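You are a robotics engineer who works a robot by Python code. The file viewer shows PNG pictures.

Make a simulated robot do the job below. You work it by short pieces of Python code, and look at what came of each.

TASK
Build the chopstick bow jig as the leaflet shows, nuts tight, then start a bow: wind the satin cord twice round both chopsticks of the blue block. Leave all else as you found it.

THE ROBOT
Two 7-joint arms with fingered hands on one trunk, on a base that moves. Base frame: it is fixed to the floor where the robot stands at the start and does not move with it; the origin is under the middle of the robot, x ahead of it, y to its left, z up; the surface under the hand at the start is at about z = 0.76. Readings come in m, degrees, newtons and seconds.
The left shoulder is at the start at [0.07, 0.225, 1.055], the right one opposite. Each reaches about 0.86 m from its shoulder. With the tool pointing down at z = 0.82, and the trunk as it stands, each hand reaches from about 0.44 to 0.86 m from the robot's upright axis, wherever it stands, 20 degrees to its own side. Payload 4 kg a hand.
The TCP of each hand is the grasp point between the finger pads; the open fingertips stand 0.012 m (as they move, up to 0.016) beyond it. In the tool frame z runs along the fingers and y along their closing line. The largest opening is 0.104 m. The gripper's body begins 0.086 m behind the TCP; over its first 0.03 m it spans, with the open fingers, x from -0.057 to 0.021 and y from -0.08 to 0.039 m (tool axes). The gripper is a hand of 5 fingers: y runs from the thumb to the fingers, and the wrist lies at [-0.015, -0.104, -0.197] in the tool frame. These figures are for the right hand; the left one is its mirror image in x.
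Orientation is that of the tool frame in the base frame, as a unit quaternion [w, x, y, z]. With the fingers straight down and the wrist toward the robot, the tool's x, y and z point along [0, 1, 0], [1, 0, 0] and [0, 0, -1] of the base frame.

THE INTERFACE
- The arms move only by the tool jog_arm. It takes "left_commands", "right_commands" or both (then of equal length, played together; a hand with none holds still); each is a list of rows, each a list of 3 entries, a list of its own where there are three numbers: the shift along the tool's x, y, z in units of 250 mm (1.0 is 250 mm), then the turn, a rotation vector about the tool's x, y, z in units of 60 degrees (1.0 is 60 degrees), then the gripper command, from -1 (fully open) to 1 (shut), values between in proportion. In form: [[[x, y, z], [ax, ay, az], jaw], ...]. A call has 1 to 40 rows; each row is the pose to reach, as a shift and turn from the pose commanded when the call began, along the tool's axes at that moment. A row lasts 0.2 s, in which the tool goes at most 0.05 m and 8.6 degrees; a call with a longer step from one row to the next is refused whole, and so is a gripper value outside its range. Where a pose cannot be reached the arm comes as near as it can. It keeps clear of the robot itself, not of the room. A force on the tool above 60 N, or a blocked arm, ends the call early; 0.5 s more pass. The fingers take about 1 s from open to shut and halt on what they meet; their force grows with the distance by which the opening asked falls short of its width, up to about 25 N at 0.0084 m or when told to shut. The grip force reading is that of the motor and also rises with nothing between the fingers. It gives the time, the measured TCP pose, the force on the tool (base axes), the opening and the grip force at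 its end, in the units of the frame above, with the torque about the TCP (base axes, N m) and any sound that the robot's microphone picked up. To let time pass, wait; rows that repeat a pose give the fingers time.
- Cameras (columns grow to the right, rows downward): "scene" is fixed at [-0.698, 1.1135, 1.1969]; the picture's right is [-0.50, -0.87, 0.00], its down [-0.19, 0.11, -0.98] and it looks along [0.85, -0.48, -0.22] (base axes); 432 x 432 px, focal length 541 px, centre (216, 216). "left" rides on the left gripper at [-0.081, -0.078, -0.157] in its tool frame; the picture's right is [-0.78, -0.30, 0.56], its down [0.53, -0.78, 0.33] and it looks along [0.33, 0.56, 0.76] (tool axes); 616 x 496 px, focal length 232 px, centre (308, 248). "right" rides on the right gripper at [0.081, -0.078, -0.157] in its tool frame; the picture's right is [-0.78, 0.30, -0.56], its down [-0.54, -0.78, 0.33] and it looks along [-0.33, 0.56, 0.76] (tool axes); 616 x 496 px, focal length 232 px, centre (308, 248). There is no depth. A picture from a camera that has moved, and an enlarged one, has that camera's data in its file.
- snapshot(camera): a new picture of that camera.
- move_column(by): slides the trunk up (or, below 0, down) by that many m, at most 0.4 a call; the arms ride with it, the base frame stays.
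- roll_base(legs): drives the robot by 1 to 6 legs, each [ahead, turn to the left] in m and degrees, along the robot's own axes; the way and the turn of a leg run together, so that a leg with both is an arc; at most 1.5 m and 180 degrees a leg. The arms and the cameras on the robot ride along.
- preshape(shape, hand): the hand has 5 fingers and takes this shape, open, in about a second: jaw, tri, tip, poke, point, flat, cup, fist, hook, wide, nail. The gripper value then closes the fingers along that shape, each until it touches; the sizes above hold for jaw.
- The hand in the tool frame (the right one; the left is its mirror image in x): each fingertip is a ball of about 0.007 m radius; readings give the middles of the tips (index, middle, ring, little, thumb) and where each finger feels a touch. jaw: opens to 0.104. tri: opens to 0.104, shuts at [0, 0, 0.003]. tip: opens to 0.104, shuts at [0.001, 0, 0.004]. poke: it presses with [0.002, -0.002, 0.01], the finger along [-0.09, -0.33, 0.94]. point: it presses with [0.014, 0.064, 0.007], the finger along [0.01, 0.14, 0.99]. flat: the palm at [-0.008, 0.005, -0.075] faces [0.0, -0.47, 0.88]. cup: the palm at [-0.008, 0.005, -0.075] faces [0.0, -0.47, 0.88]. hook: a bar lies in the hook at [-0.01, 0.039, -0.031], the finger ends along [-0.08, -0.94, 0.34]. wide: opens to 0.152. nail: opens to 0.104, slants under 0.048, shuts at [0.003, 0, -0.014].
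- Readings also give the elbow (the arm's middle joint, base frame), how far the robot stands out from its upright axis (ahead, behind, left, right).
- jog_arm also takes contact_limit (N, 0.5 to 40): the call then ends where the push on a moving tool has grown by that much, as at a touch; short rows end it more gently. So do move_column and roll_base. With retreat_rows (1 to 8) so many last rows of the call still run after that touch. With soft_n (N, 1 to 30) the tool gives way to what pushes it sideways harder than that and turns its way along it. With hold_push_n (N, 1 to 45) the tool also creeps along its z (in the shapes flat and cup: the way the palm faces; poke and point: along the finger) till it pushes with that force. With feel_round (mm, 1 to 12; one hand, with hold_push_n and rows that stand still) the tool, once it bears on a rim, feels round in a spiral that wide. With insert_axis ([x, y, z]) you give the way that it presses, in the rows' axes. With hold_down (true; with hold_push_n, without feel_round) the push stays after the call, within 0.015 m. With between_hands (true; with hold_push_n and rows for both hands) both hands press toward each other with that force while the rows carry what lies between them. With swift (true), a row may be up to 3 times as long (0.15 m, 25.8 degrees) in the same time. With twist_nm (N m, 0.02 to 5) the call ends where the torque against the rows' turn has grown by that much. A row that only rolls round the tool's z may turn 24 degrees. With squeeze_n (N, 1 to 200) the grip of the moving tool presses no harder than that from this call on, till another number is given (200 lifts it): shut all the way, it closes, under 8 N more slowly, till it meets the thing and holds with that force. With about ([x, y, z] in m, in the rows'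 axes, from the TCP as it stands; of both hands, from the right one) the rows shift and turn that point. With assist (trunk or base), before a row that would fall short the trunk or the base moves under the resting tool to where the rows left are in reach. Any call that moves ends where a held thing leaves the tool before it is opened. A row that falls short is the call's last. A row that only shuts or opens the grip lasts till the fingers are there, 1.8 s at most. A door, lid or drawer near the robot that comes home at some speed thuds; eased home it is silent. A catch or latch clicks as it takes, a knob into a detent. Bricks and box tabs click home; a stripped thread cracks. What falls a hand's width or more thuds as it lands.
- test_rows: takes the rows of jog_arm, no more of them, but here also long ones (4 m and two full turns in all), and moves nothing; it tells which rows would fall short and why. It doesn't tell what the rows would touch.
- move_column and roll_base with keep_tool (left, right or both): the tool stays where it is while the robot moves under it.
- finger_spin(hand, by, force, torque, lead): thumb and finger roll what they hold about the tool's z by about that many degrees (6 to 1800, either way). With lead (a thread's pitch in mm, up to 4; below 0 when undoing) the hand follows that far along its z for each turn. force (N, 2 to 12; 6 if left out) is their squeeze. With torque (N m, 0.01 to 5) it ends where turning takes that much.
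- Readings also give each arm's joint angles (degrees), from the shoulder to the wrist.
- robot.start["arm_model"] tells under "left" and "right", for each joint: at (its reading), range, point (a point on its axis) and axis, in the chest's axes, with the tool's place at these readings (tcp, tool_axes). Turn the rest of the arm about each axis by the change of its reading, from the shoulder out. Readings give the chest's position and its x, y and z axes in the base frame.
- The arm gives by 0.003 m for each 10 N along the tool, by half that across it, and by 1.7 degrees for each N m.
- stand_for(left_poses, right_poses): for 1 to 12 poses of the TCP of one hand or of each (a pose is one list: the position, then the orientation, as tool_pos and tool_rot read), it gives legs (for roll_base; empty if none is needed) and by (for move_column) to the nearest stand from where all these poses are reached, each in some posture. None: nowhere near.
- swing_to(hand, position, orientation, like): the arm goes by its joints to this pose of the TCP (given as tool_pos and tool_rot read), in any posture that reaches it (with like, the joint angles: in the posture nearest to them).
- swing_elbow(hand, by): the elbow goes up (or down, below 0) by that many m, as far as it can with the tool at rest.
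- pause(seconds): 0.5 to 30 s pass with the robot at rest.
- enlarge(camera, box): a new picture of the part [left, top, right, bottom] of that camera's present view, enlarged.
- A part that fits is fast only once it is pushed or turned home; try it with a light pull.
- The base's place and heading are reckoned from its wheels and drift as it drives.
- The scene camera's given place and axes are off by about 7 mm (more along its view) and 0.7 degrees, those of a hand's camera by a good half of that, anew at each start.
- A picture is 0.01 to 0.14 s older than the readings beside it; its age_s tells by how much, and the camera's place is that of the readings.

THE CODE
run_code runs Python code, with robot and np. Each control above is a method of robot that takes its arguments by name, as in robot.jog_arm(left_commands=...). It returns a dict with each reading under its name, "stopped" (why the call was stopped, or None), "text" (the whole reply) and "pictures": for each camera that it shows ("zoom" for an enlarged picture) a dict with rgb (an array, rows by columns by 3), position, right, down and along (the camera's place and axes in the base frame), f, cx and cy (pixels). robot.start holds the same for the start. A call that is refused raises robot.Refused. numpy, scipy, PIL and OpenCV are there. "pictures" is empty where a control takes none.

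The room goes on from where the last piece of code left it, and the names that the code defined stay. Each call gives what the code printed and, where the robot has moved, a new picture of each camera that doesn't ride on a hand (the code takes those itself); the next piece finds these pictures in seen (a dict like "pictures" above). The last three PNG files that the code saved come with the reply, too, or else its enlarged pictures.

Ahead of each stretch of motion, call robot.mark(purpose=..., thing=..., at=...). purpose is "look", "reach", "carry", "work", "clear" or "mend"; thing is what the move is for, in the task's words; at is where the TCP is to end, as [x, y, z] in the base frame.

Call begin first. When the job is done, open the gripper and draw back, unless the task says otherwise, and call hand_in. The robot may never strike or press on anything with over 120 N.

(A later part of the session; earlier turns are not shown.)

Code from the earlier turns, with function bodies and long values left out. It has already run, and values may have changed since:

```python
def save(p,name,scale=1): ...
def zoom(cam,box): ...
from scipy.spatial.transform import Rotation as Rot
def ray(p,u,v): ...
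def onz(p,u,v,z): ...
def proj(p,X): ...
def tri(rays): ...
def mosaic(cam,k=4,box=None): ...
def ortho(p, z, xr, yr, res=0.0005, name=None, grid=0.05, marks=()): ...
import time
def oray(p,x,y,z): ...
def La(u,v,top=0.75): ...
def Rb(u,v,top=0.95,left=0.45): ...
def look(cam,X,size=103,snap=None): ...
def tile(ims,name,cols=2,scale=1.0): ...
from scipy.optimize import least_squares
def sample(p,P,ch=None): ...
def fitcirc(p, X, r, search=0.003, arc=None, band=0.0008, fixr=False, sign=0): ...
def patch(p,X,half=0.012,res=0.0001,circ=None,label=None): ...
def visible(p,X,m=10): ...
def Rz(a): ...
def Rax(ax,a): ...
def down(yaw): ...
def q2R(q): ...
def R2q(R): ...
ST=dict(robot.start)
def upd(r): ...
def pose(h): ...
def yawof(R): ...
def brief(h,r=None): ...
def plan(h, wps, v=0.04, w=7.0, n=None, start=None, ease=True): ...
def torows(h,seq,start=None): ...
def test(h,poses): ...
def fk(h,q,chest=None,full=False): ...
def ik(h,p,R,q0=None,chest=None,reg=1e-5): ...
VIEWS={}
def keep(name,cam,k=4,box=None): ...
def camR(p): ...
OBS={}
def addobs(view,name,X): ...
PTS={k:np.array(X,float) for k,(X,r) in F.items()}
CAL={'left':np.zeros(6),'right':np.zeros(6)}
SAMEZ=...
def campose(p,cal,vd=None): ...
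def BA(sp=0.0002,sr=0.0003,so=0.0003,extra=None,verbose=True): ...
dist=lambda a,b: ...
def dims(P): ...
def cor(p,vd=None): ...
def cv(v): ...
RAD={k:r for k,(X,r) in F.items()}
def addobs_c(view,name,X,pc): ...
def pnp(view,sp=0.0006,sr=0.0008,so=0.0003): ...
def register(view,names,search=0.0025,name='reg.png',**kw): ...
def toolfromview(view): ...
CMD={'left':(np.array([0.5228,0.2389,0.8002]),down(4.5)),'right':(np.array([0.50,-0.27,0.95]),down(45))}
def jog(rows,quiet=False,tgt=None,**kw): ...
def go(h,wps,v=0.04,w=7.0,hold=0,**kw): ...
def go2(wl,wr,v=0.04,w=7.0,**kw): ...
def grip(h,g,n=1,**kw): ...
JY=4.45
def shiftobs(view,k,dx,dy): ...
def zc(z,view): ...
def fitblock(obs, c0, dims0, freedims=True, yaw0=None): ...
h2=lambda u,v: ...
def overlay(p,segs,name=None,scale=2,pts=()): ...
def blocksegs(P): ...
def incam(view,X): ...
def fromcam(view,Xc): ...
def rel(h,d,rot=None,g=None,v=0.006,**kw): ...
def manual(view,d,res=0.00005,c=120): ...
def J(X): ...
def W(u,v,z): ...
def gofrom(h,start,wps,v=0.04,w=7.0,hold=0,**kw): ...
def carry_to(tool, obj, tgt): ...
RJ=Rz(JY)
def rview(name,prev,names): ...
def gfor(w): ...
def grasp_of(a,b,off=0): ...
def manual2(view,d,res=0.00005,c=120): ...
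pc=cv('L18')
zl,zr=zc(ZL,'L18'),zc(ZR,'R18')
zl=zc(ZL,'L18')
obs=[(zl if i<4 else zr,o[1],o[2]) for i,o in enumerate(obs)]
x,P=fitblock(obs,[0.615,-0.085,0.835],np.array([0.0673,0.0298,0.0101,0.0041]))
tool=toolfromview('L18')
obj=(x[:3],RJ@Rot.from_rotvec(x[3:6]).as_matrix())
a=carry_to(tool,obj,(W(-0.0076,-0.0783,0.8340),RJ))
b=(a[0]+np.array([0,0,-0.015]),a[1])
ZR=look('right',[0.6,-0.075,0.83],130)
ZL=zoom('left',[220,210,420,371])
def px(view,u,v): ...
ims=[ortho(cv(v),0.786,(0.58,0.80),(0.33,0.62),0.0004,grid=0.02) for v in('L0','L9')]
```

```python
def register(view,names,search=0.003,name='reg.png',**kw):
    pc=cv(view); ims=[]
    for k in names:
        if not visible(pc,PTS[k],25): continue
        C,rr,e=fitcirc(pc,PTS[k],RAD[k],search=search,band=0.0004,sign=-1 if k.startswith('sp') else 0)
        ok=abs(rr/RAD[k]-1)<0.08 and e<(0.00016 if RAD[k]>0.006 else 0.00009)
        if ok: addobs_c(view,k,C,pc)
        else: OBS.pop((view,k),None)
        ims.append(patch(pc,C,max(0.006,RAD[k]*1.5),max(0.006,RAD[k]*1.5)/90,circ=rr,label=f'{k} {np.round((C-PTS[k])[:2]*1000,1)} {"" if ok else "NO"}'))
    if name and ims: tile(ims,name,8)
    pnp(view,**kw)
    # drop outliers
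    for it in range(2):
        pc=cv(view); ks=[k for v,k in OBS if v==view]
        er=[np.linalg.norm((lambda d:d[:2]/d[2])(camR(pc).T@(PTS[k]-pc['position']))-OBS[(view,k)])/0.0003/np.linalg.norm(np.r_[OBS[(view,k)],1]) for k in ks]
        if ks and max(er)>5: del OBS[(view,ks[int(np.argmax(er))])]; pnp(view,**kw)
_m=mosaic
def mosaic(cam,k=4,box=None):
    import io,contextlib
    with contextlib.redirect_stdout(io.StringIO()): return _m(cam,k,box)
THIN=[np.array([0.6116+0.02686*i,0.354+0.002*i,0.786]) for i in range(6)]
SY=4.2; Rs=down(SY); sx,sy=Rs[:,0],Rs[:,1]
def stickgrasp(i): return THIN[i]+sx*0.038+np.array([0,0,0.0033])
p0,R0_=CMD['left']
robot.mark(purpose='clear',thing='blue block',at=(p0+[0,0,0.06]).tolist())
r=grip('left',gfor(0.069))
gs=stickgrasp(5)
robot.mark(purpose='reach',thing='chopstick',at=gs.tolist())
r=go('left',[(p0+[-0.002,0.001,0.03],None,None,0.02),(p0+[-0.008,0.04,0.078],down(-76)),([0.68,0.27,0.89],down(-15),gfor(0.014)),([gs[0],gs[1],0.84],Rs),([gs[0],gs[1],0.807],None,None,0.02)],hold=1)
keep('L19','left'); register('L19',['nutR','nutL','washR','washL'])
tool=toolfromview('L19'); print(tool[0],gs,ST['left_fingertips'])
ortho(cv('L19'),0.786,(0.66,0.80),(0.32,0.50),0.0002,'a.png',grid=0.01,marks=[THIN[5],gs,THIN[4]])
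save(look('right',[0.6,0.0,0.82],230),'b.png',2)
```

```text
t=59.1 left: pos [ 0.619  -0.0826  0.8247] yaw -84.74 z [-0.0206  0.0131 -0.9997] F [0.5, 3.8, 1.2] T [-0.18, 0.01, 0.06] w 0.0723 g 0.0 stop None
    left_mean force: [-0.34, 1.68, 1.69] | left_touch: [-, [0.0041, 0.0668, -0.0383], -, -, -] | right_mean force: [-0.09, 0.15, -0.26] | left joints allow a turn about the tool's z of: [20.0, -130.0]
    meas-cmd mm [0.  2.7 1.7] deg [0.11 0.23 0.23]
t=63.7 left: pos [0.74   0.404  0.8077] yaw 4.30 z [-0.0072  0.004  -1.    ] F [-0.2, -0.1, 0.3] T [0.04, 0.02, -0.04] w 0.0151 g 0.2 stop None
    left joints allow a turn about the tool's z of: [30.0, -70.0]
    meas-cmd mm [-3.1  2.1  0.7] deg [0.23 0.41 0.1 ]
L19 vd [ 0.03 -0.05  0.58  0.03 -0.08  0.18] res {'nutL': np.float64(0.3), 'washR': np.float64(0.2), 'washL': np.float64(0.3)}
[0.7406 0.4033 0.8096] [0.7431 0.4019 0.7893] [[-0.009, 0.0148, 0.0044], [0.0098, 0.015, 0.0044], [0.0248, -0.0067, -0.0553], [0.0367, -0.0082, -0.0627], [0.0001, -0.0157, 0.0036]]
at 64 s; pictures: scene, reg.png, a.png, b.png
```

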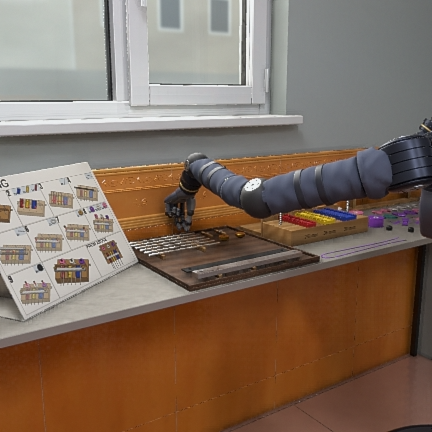

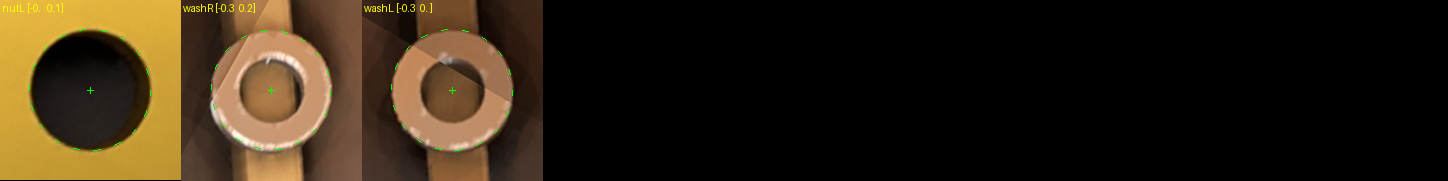

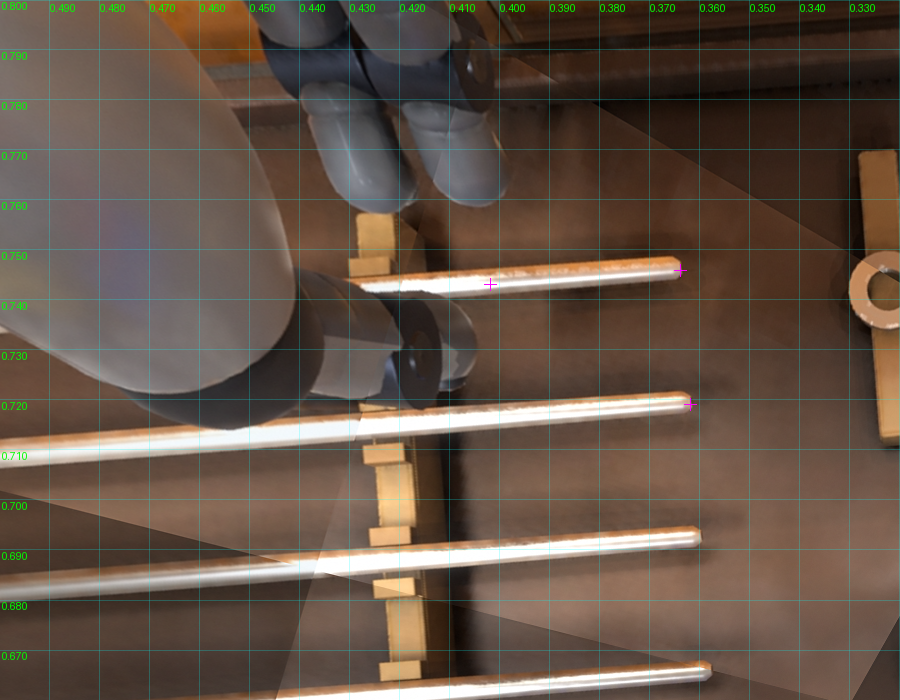

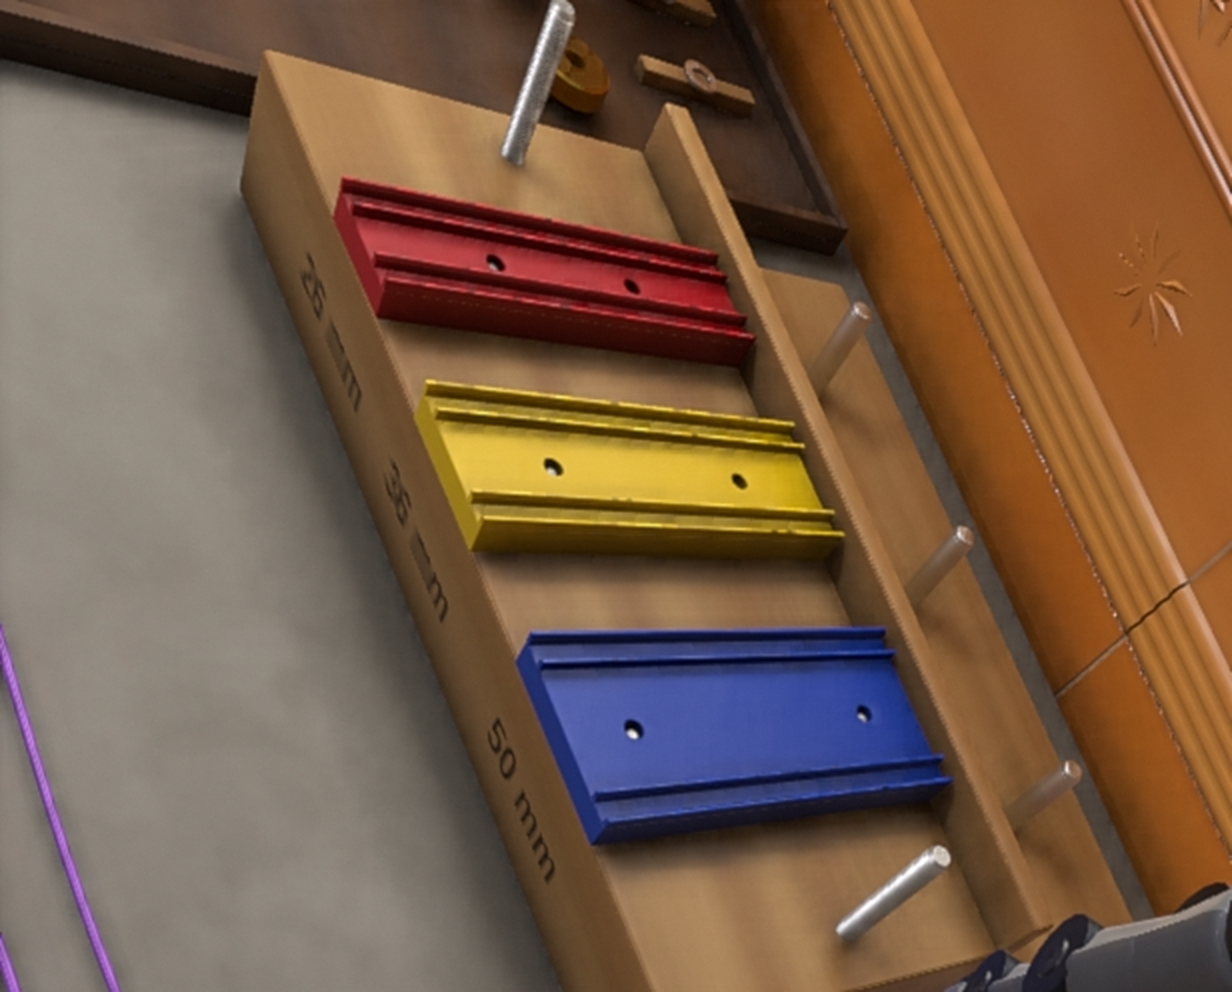

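```python
def stickgrasp(i): return THIN[i]+sx*0.0365+sy*0.0003+np.array([0,0,0.0033])
gs=stickgrasp(5)
r=gofrom('left',tool,[(gs+[0,0,0.011],Rs,None,0.005),(gs,Rs,None,0.005)],contact_limit=3)
r=grip('left',1.0,squeeze_n=10)
print(ST['left_fingertips'])
ZL=zoom('left',[240,220,360,317]); save(ZL,'a.png',1.5)
save(look('scene',[0.735,0.46,0.79],60),'b.png',2.2)
```

```text
t=65.3 left: pos [0.7437 0.4008 0.7876] yaw 4.62 z [-0.0014 -0.0015 -1.    ] F [-0.2, 0.1, 0.1] T [0.03, 0.0, 0.01] w 0.0151 g 0.1 stop None
    left joints allow a turn about the tool's z of: [30.0, -70.0]
    meas-cmd mm [-2.5  1.9  0.9] deg [0.2  0.49 0.34]
t=66.8 left: pos [0.7435 0.4008 0.7878] yaw 4.62 z [-0.0014 -0.0015 -1.    ] F [0.6, 0.4, 0.4] T [-0.01, -0.01, -0.02] w 0.0011 g 10.3 stop None
    left_mean force: [0.04, -0.19, 0.03] | left_touch: [[-0.008, 0.001, 0.0036], [0.0087, 0.0016, 0.0053], -, -, [-0.0002, -0.0035, 0.0047]] | right_mean force: [-0.19, 0.04, -0.04] | left joints allow a turn about the tool's z of: [30.0, -70.0]
    meas-cmd mm [-2.7  1.9  1.1] deg [0.2  0.49 0.34]
[[-0.0081, 0.0061, 0.0041], [0.0087, 0.0063, 0.0039], [0.0253, -0.0078, -0.0609], [0.0359, -0.0079, -0.0661], [0.0, -0.0078, 0.0021]]
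at 67 s; pictures: scene, a.png, b.png
```

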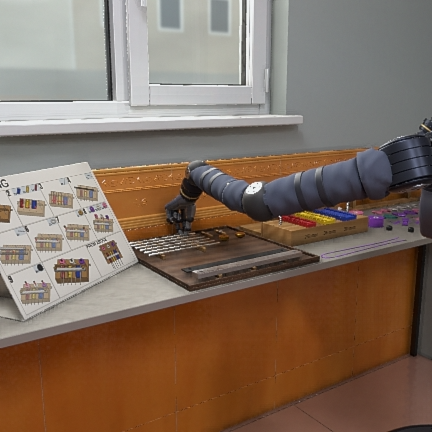

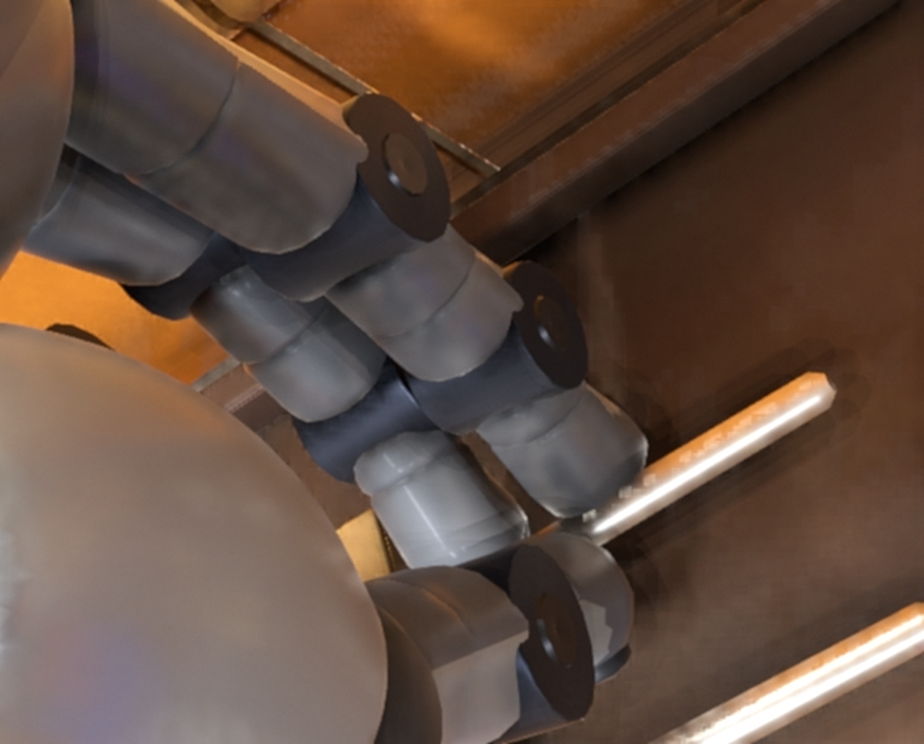

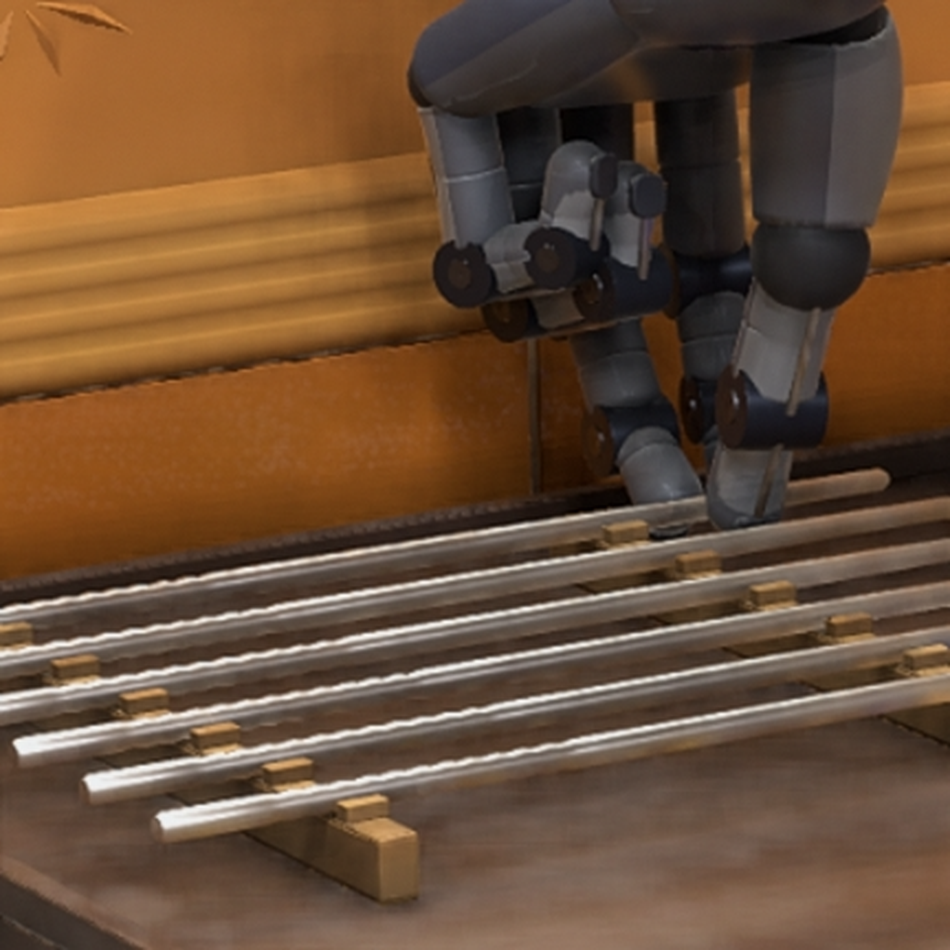

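```python
robot.mark(purpose='carry',thing='chopstick',at=W(-0.133,0.1008,0.829).tolist())
r=rel('left',[-0.002,0,0.035],v=0.012)
ZS=look('scene',[0.735,0.48,0.81],90); save(ZS,'b.png',2.4)
ZL=zoom('left',[160,220,360,381]); save(ZL,'a.png',1.5)
```

```text
t=68.0 left: pos [0.7411 0.4007 0.8227] yaw 4.62 z [ 0.  0. -1.] F [-0.4, 0.4, -1.1] T [-0.02, -0.02, 0.0] w 0.0012 g 9.8 stop None
    left_touch: [[-0.008, 0.0019, 0.0035], [0.0094, 0.0016, 0.0051], -, -, [0.0014, -0.003, 0.0049]] | left joints allow a turn about the tool's z of: [30.0, -70.0]
    meas-cmd mm [-3.1  1.8  1. ] deg [0.29 0.41 0.34]
at 68 s; pictures: scene, b.png, a.png
```

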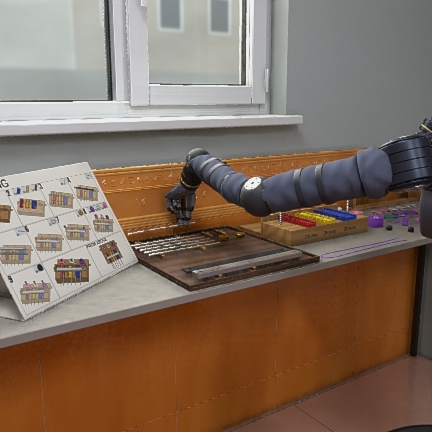

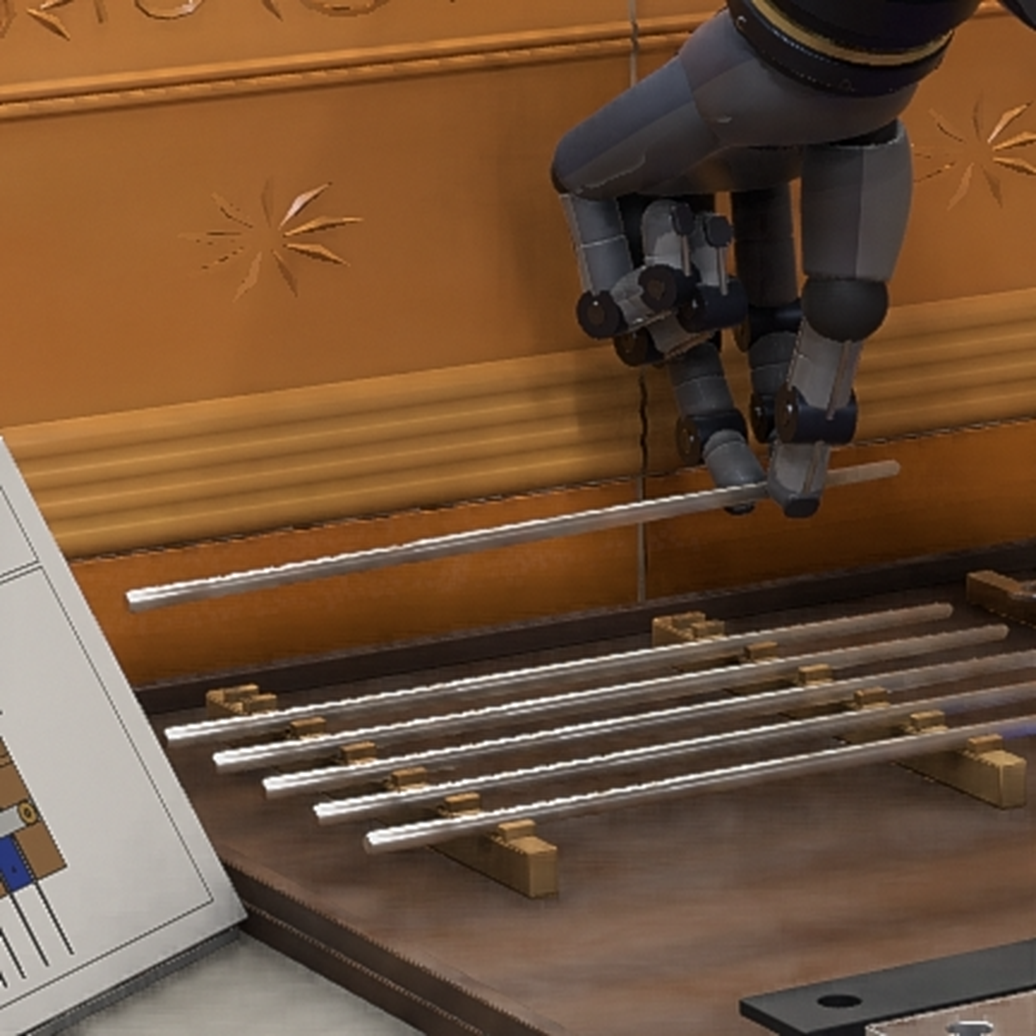

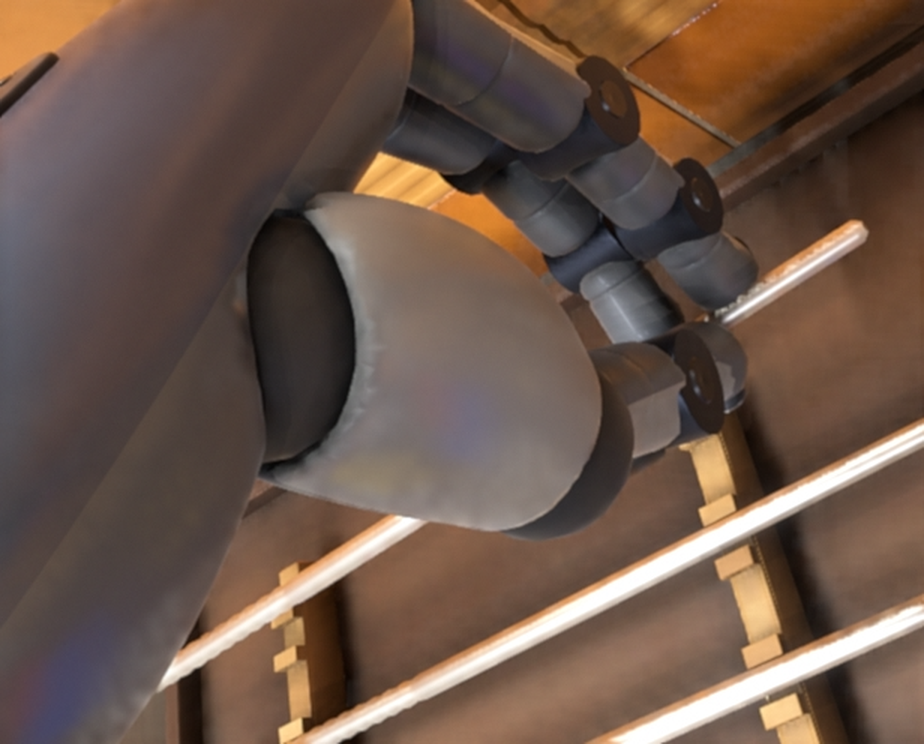

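```python
Rp=down(JY-90)
def carrypath(p0,vg,zh=0.842):
    e=W(0.060-0.1935-0.006,vg,zh); j0=J(p0)
    wps=[(W(j0[0]*0.55+(-0.13)*0.45,j0[1]-0.06,0.885),down(-10)),(W(-0.115,vg*0.55+j0[1]*0.45-0.03,0.892),down(-52)),(e+[-0.003,0.006,0.028],down(JY-88)),(e,Rp,None,0.015)]
    return wps
def checkpath(h,wps,start,pts):
    seq=plan(h,wps,start=start)
    for p,R,g in seq: print(np.round(J(p),3),round(yawof(R)),[np.round(J(p+R@np.array(q)),3) for q in pts])
tool=pose('left'); wps=carrypath(tool[0],0.1008)
checkpath('left',wps,tool,[[0.194,0,0.006]])
test('left',[(w[0],w[1]) for w in wps]+[(W(-0.133,-0.1033,0.828),Rp)]);
```

```text
[0.136 0.389 0.833] 3 [array([0.142, 0.583, 0.827])]
[0.102 0.375 0.854] -1 [array([0.12 , 0.568, 0.848])]
[0.07  0.36  0.871] -4 [array([0.1  , 0.552, 0.865])]
[0.04  0.344 0.882] -8 [array([0.083, 0.533, 0.876])]
[0.013 0.327 0.886] -13 [array([0.072, 0.511, 0.88 ])]
[-0.014  0.307  0.888] -20 [array([0.066, 0.484, 0.882])]
[-0.042  0.286  0.889] -27 [array([0.058, 0.453, 0.883])]
[-0.067  0.264  0.891] -33 [array([0.052, 0.418, 0.885])]
[-0.089  0.242  0.891] -40 [array([0.047, 0.381, 0.885])]
[-0.106  0.22   0.892] -47 [array([0.045, 0.342, 0.886])]
[-0.117  0.199  0.892] -53 [array([0.048, 0.302, 0.886])]
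[-0.125  0.174  0.89 ] -60 [array([0.05 , 0.258, 0.884])]
[-0.132  0.149  0.886] -67 [array([0.051, 0.211, 0.88 ])]
[-0.138  0.126  0.88 ] -74 [array([0.052, 0.167, 0.874])]
[-0.141  0.111  0.874] -80 [array([0.052, 0.129, 0.868])]
[-0.142  0.105  0.865] -84 [array([0.052, 0.11 , 0.859])]
[-0.141  0.101  0.85 ] -85 [array([0.053, 0.103, 0.844])]
[-0.139  0.101  0.842] -86 [array([0.055, 0.101, 0.836])]
every row is in reach
left fingertips at the last pose, as now bent (base frame): [[0.486, -0.125, 0.824], [0.503, -0.124, 0.824], [0.518, -0.111, 0.893], [0.53, -0.111, 0.898], [0.493, -0.111, 0.826]]
at 68 s; pictures: scene
```

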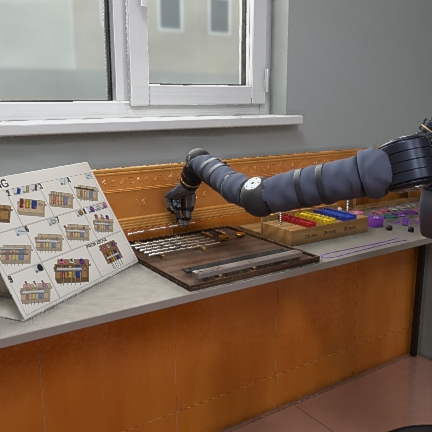

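```python
def carrypath(p0,vg,zh=0.842):
    e=W(0.060-0.1935-0.006,vg,zh); j0=J(p0)
    return [(W(j0[0]*0.55+(-0.13)*0.45,j0[1]-0.06,0.885),down(-10)),(W(-0.115,vg*0.55+j0[1]*0.45-0.03,0.90),down(-52)),(e+[-0.003,0.006,0.04 if vg>0.06 else 0.028],down(JY-88)),(e,Rp,None,0.015)]
r=gofrom('left',tool,carrypath(tool[0],0.1008),hold=1)
PTS['bHn']=PTS['pBn']+[0,0,0.0022]; PTS['bHf']=PTS['pBf']+[0,0,0.0022]; RAD['bHn']=RAD['bHf']=0.0031
rview('R20','',['studR','spV','spP','rHn','rHf','yHn','yHf','bHn','bHf'])
keep('L20','left'); register('L20',['studL','studR','spV','spP','rHn','rHf','yHn','yHf','bHn','bHf'],name='c.png')
ZR=look('right',W(-0.055,0.1,0.835),210); save(ZR,'a.png',2)
save(VIEWS['L20'],'b.png',0.5)
```

```text
t=72.5 left: pos [0.472  0.0847 0.8413] yaw -85.53 z [ 0.0041 -0.0018 -1.    ] F [0.5, -0.1, 1.0] T [0.02, 0.01, 0.0] w 0.0007 g 9.5 stop None
    left_touch: [[-0.0085, 0.0017, 0.0038], [0.0083, 0.0011, 0.0042], -, -, [0.0013, -0.0029, 0.0053]] | left joints allow a turn about the tool's z of: [160.0, -170.0]
    meas-cmd mm [-0.8  0.3  0.6] deg [0.18 0.18 0.36]
R20 vd [-0.14 -0.58  0.53  0.24  0.04 -1.15] res {'studR': np.float64(3.0), 'spV': np.float64(1.5), 'spP': np.float64(0.3), 'rHn': np.float64(5.3), 'rHf': np.float64(1.2), 'yHn': np.float64(1.5), 'yHf': np.float64(2.6), 'bHn': np.float64(2.0), 'bHf': np.float64(3.0)}
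R20 vd [-0.12 -0.38  0.36  0.01 -0.17 -1.54] res {'studR': np.float64(3.1), 'spV': np.float64(1.5), 'spP': np.float64(0.3), 'rHf': np.float64(0.9), 'yHn': np.float64(2.4), 'yHf': np.float64(1.7), 'bHn': np.float64(1.5), 'bHf': np.float64(2.5)}
L20 vd [-0.57 -0.14 -0.41  0.07  0.31 -0.1 ] res {'spV': np.float64(0.7), 'spP': np.float64(0.7), 'rHf': np.float64(0.1)}
at 72 s; pictures: scene, c.png, a.png, b.png
```

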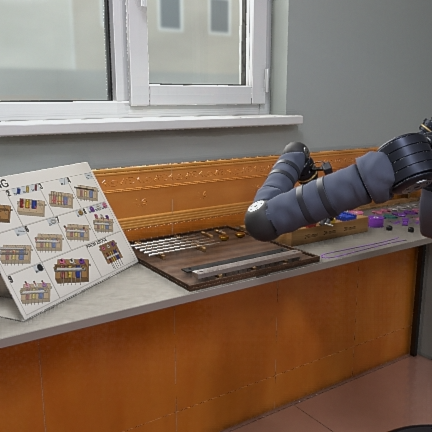

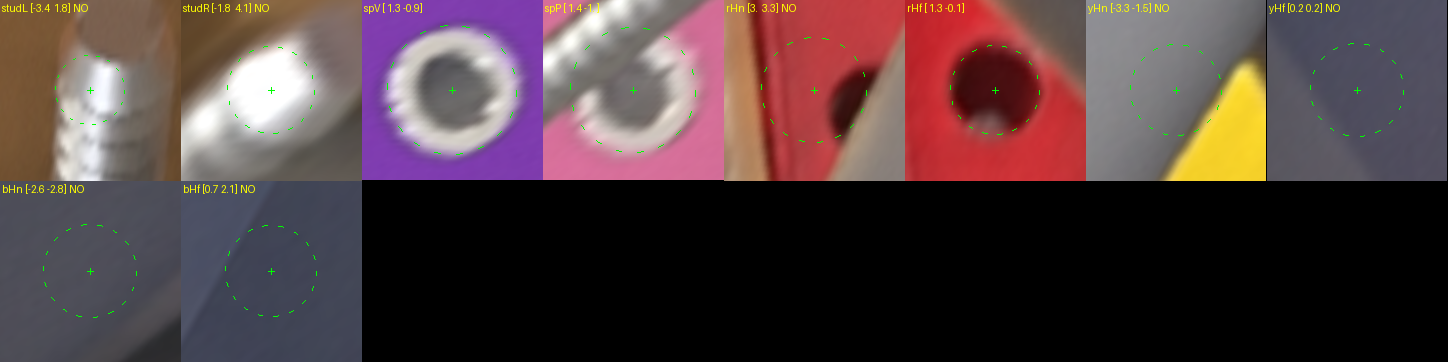

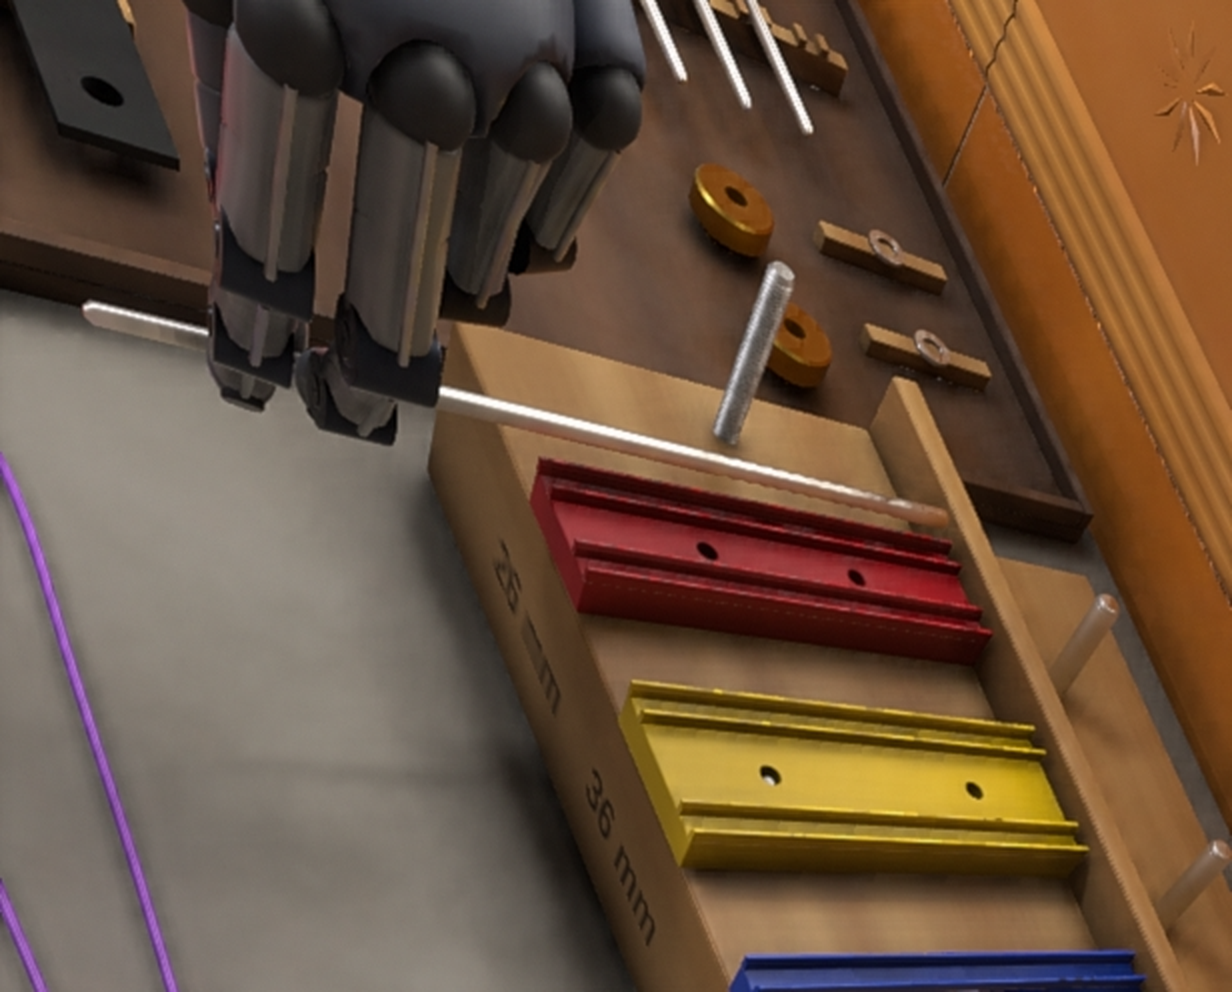

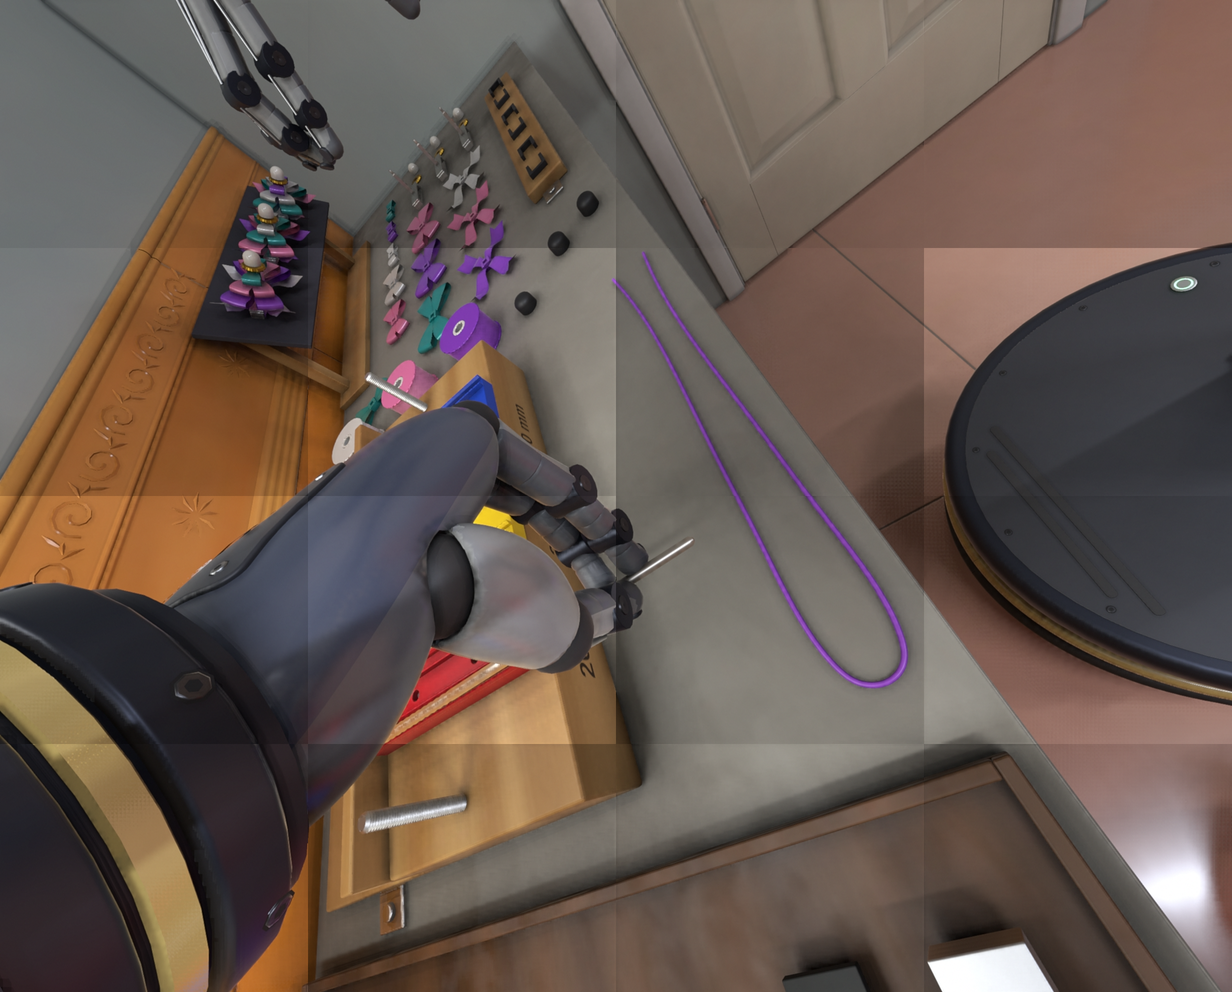

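```python
for v,ks in(('L11',['rHn','rHf']),('L18',['yHn','yHf']),('R20',['rHn','rHf','yHn','yHf','bHn','bHf']),('R11',['rHn']),('R18',['yHn','yHf'])):
    pc=cv(v)
    for k in ks:
        C,rr,e=fitcirc(pc,PTS[k],0.0031,search=0.0015,band=0.0004,sign=1); addobs_c(v,k,C,pc); print(v,k,np.round((C-PTS[k])*1000,1),round(rr*2000,2),round(e*1000,3))
OBS.pop(('L20','spP'),None)
SAMEZ.append(['rHn','rHf','yHn','yHf','bHn','bHf'])
def dims(P):
    out=[]
    for a,b,d in[('redL','redR',.05),('yelL','yelR',.07),('blueL0','blueR0',.09),('pRn','pRf',.05),('pYn','pYf',.07),('pBn','pBf',.09),('rHn','rHf',.05),('yHn','yHf',.07),('bHn','bHf',.09)]:
        if a in P and b in P: out.append((np.linalg.norm(P[a]-P[b])-d)/0.00015)
    return out
t0=time.time(); BA(sp=0.0008,sr=0.0008,extra=dims,verbose=False); print(time.time()-t0,{k:np.round(v*1000,2) for k,v in CAL.items()})
for k in('rHn','rHf','yHn','yHf','bHn','bHf','pRn','pRf','pYn','pYf','pBn','pBf','studL','studR'): print(k,J(PTS[k]))
pnp('R20')
Z=[look('right',W(-0.16,0.1,0.838),103),look('right',W(0.03,0.1,0.83),103),zoom('left',[290,240,393,323]),zoom('left',[180,310,283,393+0]),zoom('left',[150,370,253,453])]
tile(Z[:4],'a.png',2,1.3); save(Z[4],'b.png',1.3)
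```

```text
L11 rHn [ 0.1 -0.4  0. ] 6.46 0.048
L11 rHf [0.  0.3 0. ] 6.52 0.044
L18 yHn [-0.3 -0.1  0. ] 6.28 0.003
L18 yHf [-0.4  0.3  0. ] 6.23 0.039
R20 rHn [ 0.4 -0.8  0. ] 6.21 0.044
R20 rHf [0.2 0.1 0. ] 6.05 0.051
R20 yHn [-0.  -0.3  0. ] 6.11 0.04
R20 yHf [-0.2  0.1  0. ] 6.12 0.051
R20 bHn [-0.   0.2  0. ] 6.27 0.045
R20 bHf [-0.2  0.2  0. ] 6.03 0.059
R11 rHn [0.3 0.1 0. ] 6.1 0.047
R18 yHn [-0.4  0.2  0. ] 6.13 0.042
R18 yHf [-0.4  0.7  0. ] 6.07 0.043
17.706219911575317 {'left': array([ 0.14,  1.09, -0.17,  3.22,  1.86, -4.16]), 'right': array([-1.64, -2.73, -0.49, -6.41, -1.34, -2.92])}
rHn [-0.032  0.087  0.823]
rHf [0.018  0.0877 0.823 ]
yHn [-0.0425  0.0113  0.823 ]
yHf [0.0274 0.0116 0.823 ]
bHn [-0.0526 -0.0781  0.823 ]
bHf [ 0.0374 -0.0782  0.823 ]
pRn [-0.032   0.0874  0.8205]
pRf [0.0181 0.0874 0.8205]
pYn [-0.042   0.0114  0.8205]
pYf [0.028  0.0113 0.8205]
pBn [-0.0522 -0.0785  0.8206]
pBf [ 0.0378 -0.0787  0.8206]
studL [0.0005 0.1473 0.8648]
studR [ 0.0002 -0.1487  0.8647]
R20 vd [-0.46 -0.41  0.73  0.08 -0.05 -0.88] res {'studR': np.float64(0.7), 'spV': np.float64(0.7), 'spP': np.float64(0.5), 'rHf': np.float64(0.3), 'yHn': np.float64(0.2), 'yHf': np.float64(0.5), 'bHn': np.float64(0.2), 'bHf': np.float64(0.2), 'rHn': np.float64(0.6)}
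at 72 s; pictures: a.png, b.png
```

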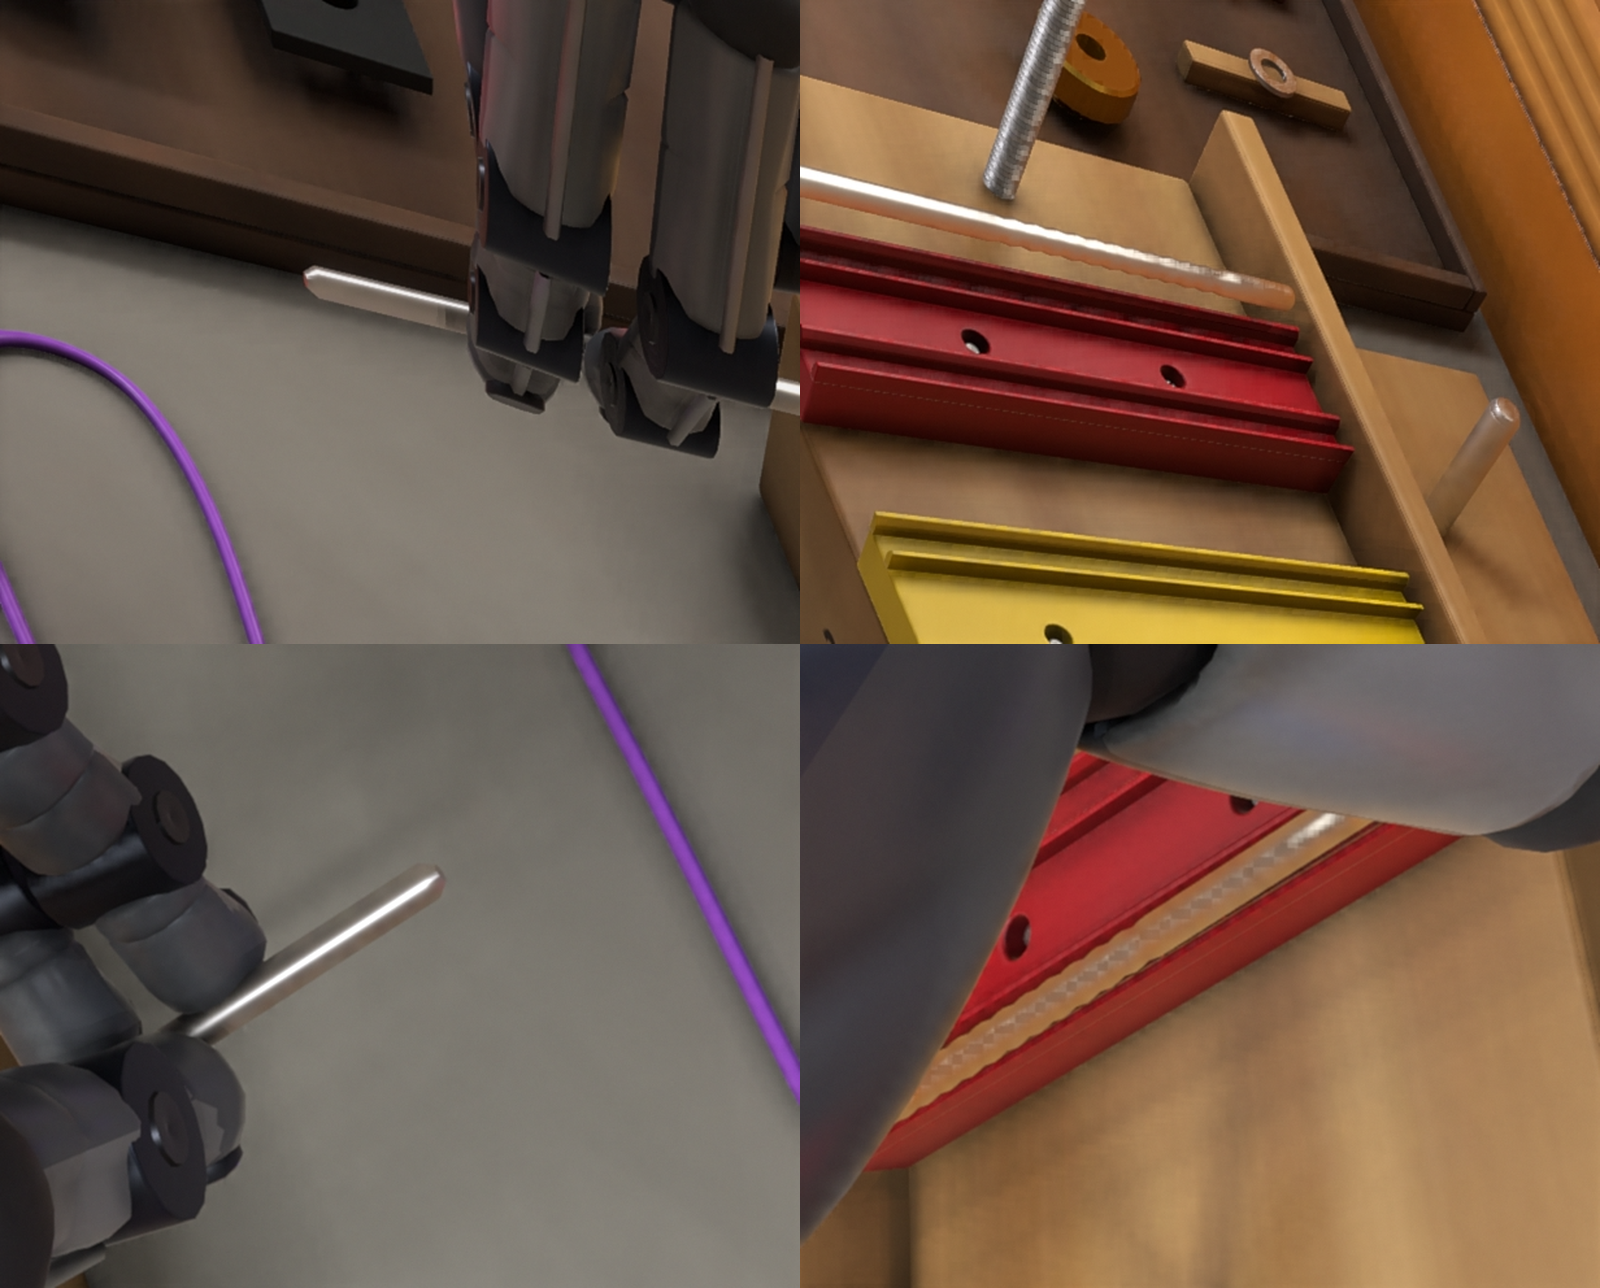

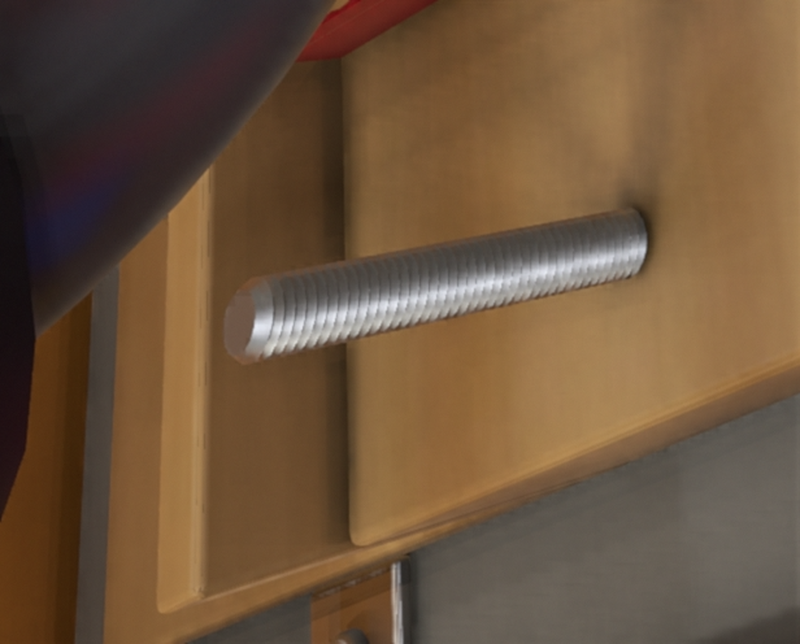

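```python
def addpix(view,name,z,u,v):
    OBS[(view,name)]=np.array([(u-z['cx'])/z['f'],(v-z['cy'])/z['f']])
addpix('L20','studL',Z[4],238/1.3,325/1.3); pnp('L20')
def fitstick(ends,lines,A0,B0,L=0.2300):
    def f(x):
        A,B=x[:3],x[3:]; res=[]
        for p,uv,w in ends: res+=list((proj(p,A if w=='A' else B)-np.array(uv))/p['f']/0.0007)
        for p,uv in lines:
            a,b=proj(p,A),proj(p,B); d=(b-a)/np.linalg.norm(b-a); q=np.array(uv)-a; res.append((d[0]*q[1]-d[1]*q[0])/p['f']/0.0007)
        res.append((np.linalg.norm(A-B)-L)/0.0007)
        return np.r_[res,(x-np.r_[A0,B0])/0.02]
    s=least_squares(f,np.r_[A0,B0],x_scale=0.001); A,B=s.x[:3],s.x[3:]
    print('thin',J(A),'thick',J(B),'len',round(np.linalg.norm(A-B),4),'res',np.round(s.fun[:-6],1)); return A,B
s13=lambda u,v:(u/1.3,v/1.3)
z=[zc(Z[0],'R20'),zc(Z[1],'R20'),zc(Z[2],'L20'),zc(Z[3],'L20')]
A,B=fitstick([(z[0],s13(304,278),'A'),(z[1],s13(495,298),'B'),(z[2],s13(443,230),'A')],[(z[1],s13(5,186)),(z[3],s13(150,419)),(z[3],s13(530,183))],W(-0.176,0.1,0.838),W(0.054,0.1,0.838))
tool=toolfromview('L20'); print(J(tool[0]),tool[1].T@(A-tool[0]),tool[1].T@(B-tool[0]))
def groove(blk,side):
    a,b,off={'r':('rHn','rHf',0.013),'y':('yHn','yHf',0.018),'b':('bHn','bHf',0.025)}[blk]
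    ja,jb=J(PTS[a]),J(PTS[b]); 
    return lambda u: ja[1]+(jb[1]-ja[1])*(u-ja[0])/(jb[0]-ja[0])+side*off
gv=groove('r',1); print(gv(-0.074),gv(0.06))
```

```text
L20 vd [-0.46  0.14 -0.64 -0.    0.23 -0.38] res {'spV': np.float64(0.5), 'rHf': np.float64(1.1), 'studL': np.float64(0.7)}
thin [-0.1743  0.102   0.8391] thick [0.055  0.106  0.8344] len 0.2294 res [-0.1  1.2  0.   1.9  0.7  0.6  3.2  2.1 -2.8 -0.9]
[-0.1386  0.1015  0.8421] [-0.0357 -0.0005  0.0029] [ 0.1936 -0.0047  0.0085]
0.09931967556971556 0.10136070824718754
at 72 s; pictures: none, as the robot has not moved
```

```python
def stick_to(tool,A,B,A2,B2):
    d=(B-A)/np.linalg.norm(B-A); d2=(B2-A2)/np.linalg.norm(B2-A2); ax=np.cross(d,d2)
    D=Rot.from_rotvec(ax/np.linalg.norm(ax)*np.arcsin(np.linalg.norm(ax))).as_matrix()
    return B2+D@(tool[0]-B),D@tool[1]
def lay(tool,A,B,gv,ub=0.0592):
    L=np.linalg.norm(A-B)
    def at(u,zb,za): return stick_to(tool,A,B,W(u-L,gv(u-L),za),W(u,gv(u),zb))
    a=at(0.0555,0.8318,0.8365); b=at(0.057,0.8268,0.830); c=at(ub,0.8258,0.8258)
    return gofrom('left',tool,[(*a,None,0.002),(*b,None,0.0025),(*c,None,0.002)],w=0.6,hold=1,contact_limit=3)
r=lay(tool,A,B,gv)
def stickviews(v,name='a.png',zc_=0.826):
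    Z=[look('right',W(-0.16,v,zc_),103),look('right',W(0.01,v,zc_),103),zoom('left',[290,240,393,323]),zoom('left',[180,310,283,393])]
    tile(Z,name,2,1.3); return Z
Z=stickviews(0.1); print(J(pose('left')[0]))
```

```text
t=74.6 left: pos [0.4765 0.0805 0.8291] yaw -85.99 z [ 0.018   0.0006 -0.9998] F [-0.5, -0.4, 0.1] T [-0.01, -0.02, -0.01] w 0.0007 g 9.7 stop None
    left_touch: [[-0.0077, 0.0002, 0.0045], [0.0092, 0.0005, 0.0048], -, -, [0.0014, -0.0031, 0.0048]] | left joints allow a turn about the tool's z of: [160.0, -170.0]
    meas-cmd mm [-0.7  0.1  1. ] deg [0.22 0.54 0.03]
[-0.135   0.0964  0.8291]
at 75 s; pictures: scene, a.png
```

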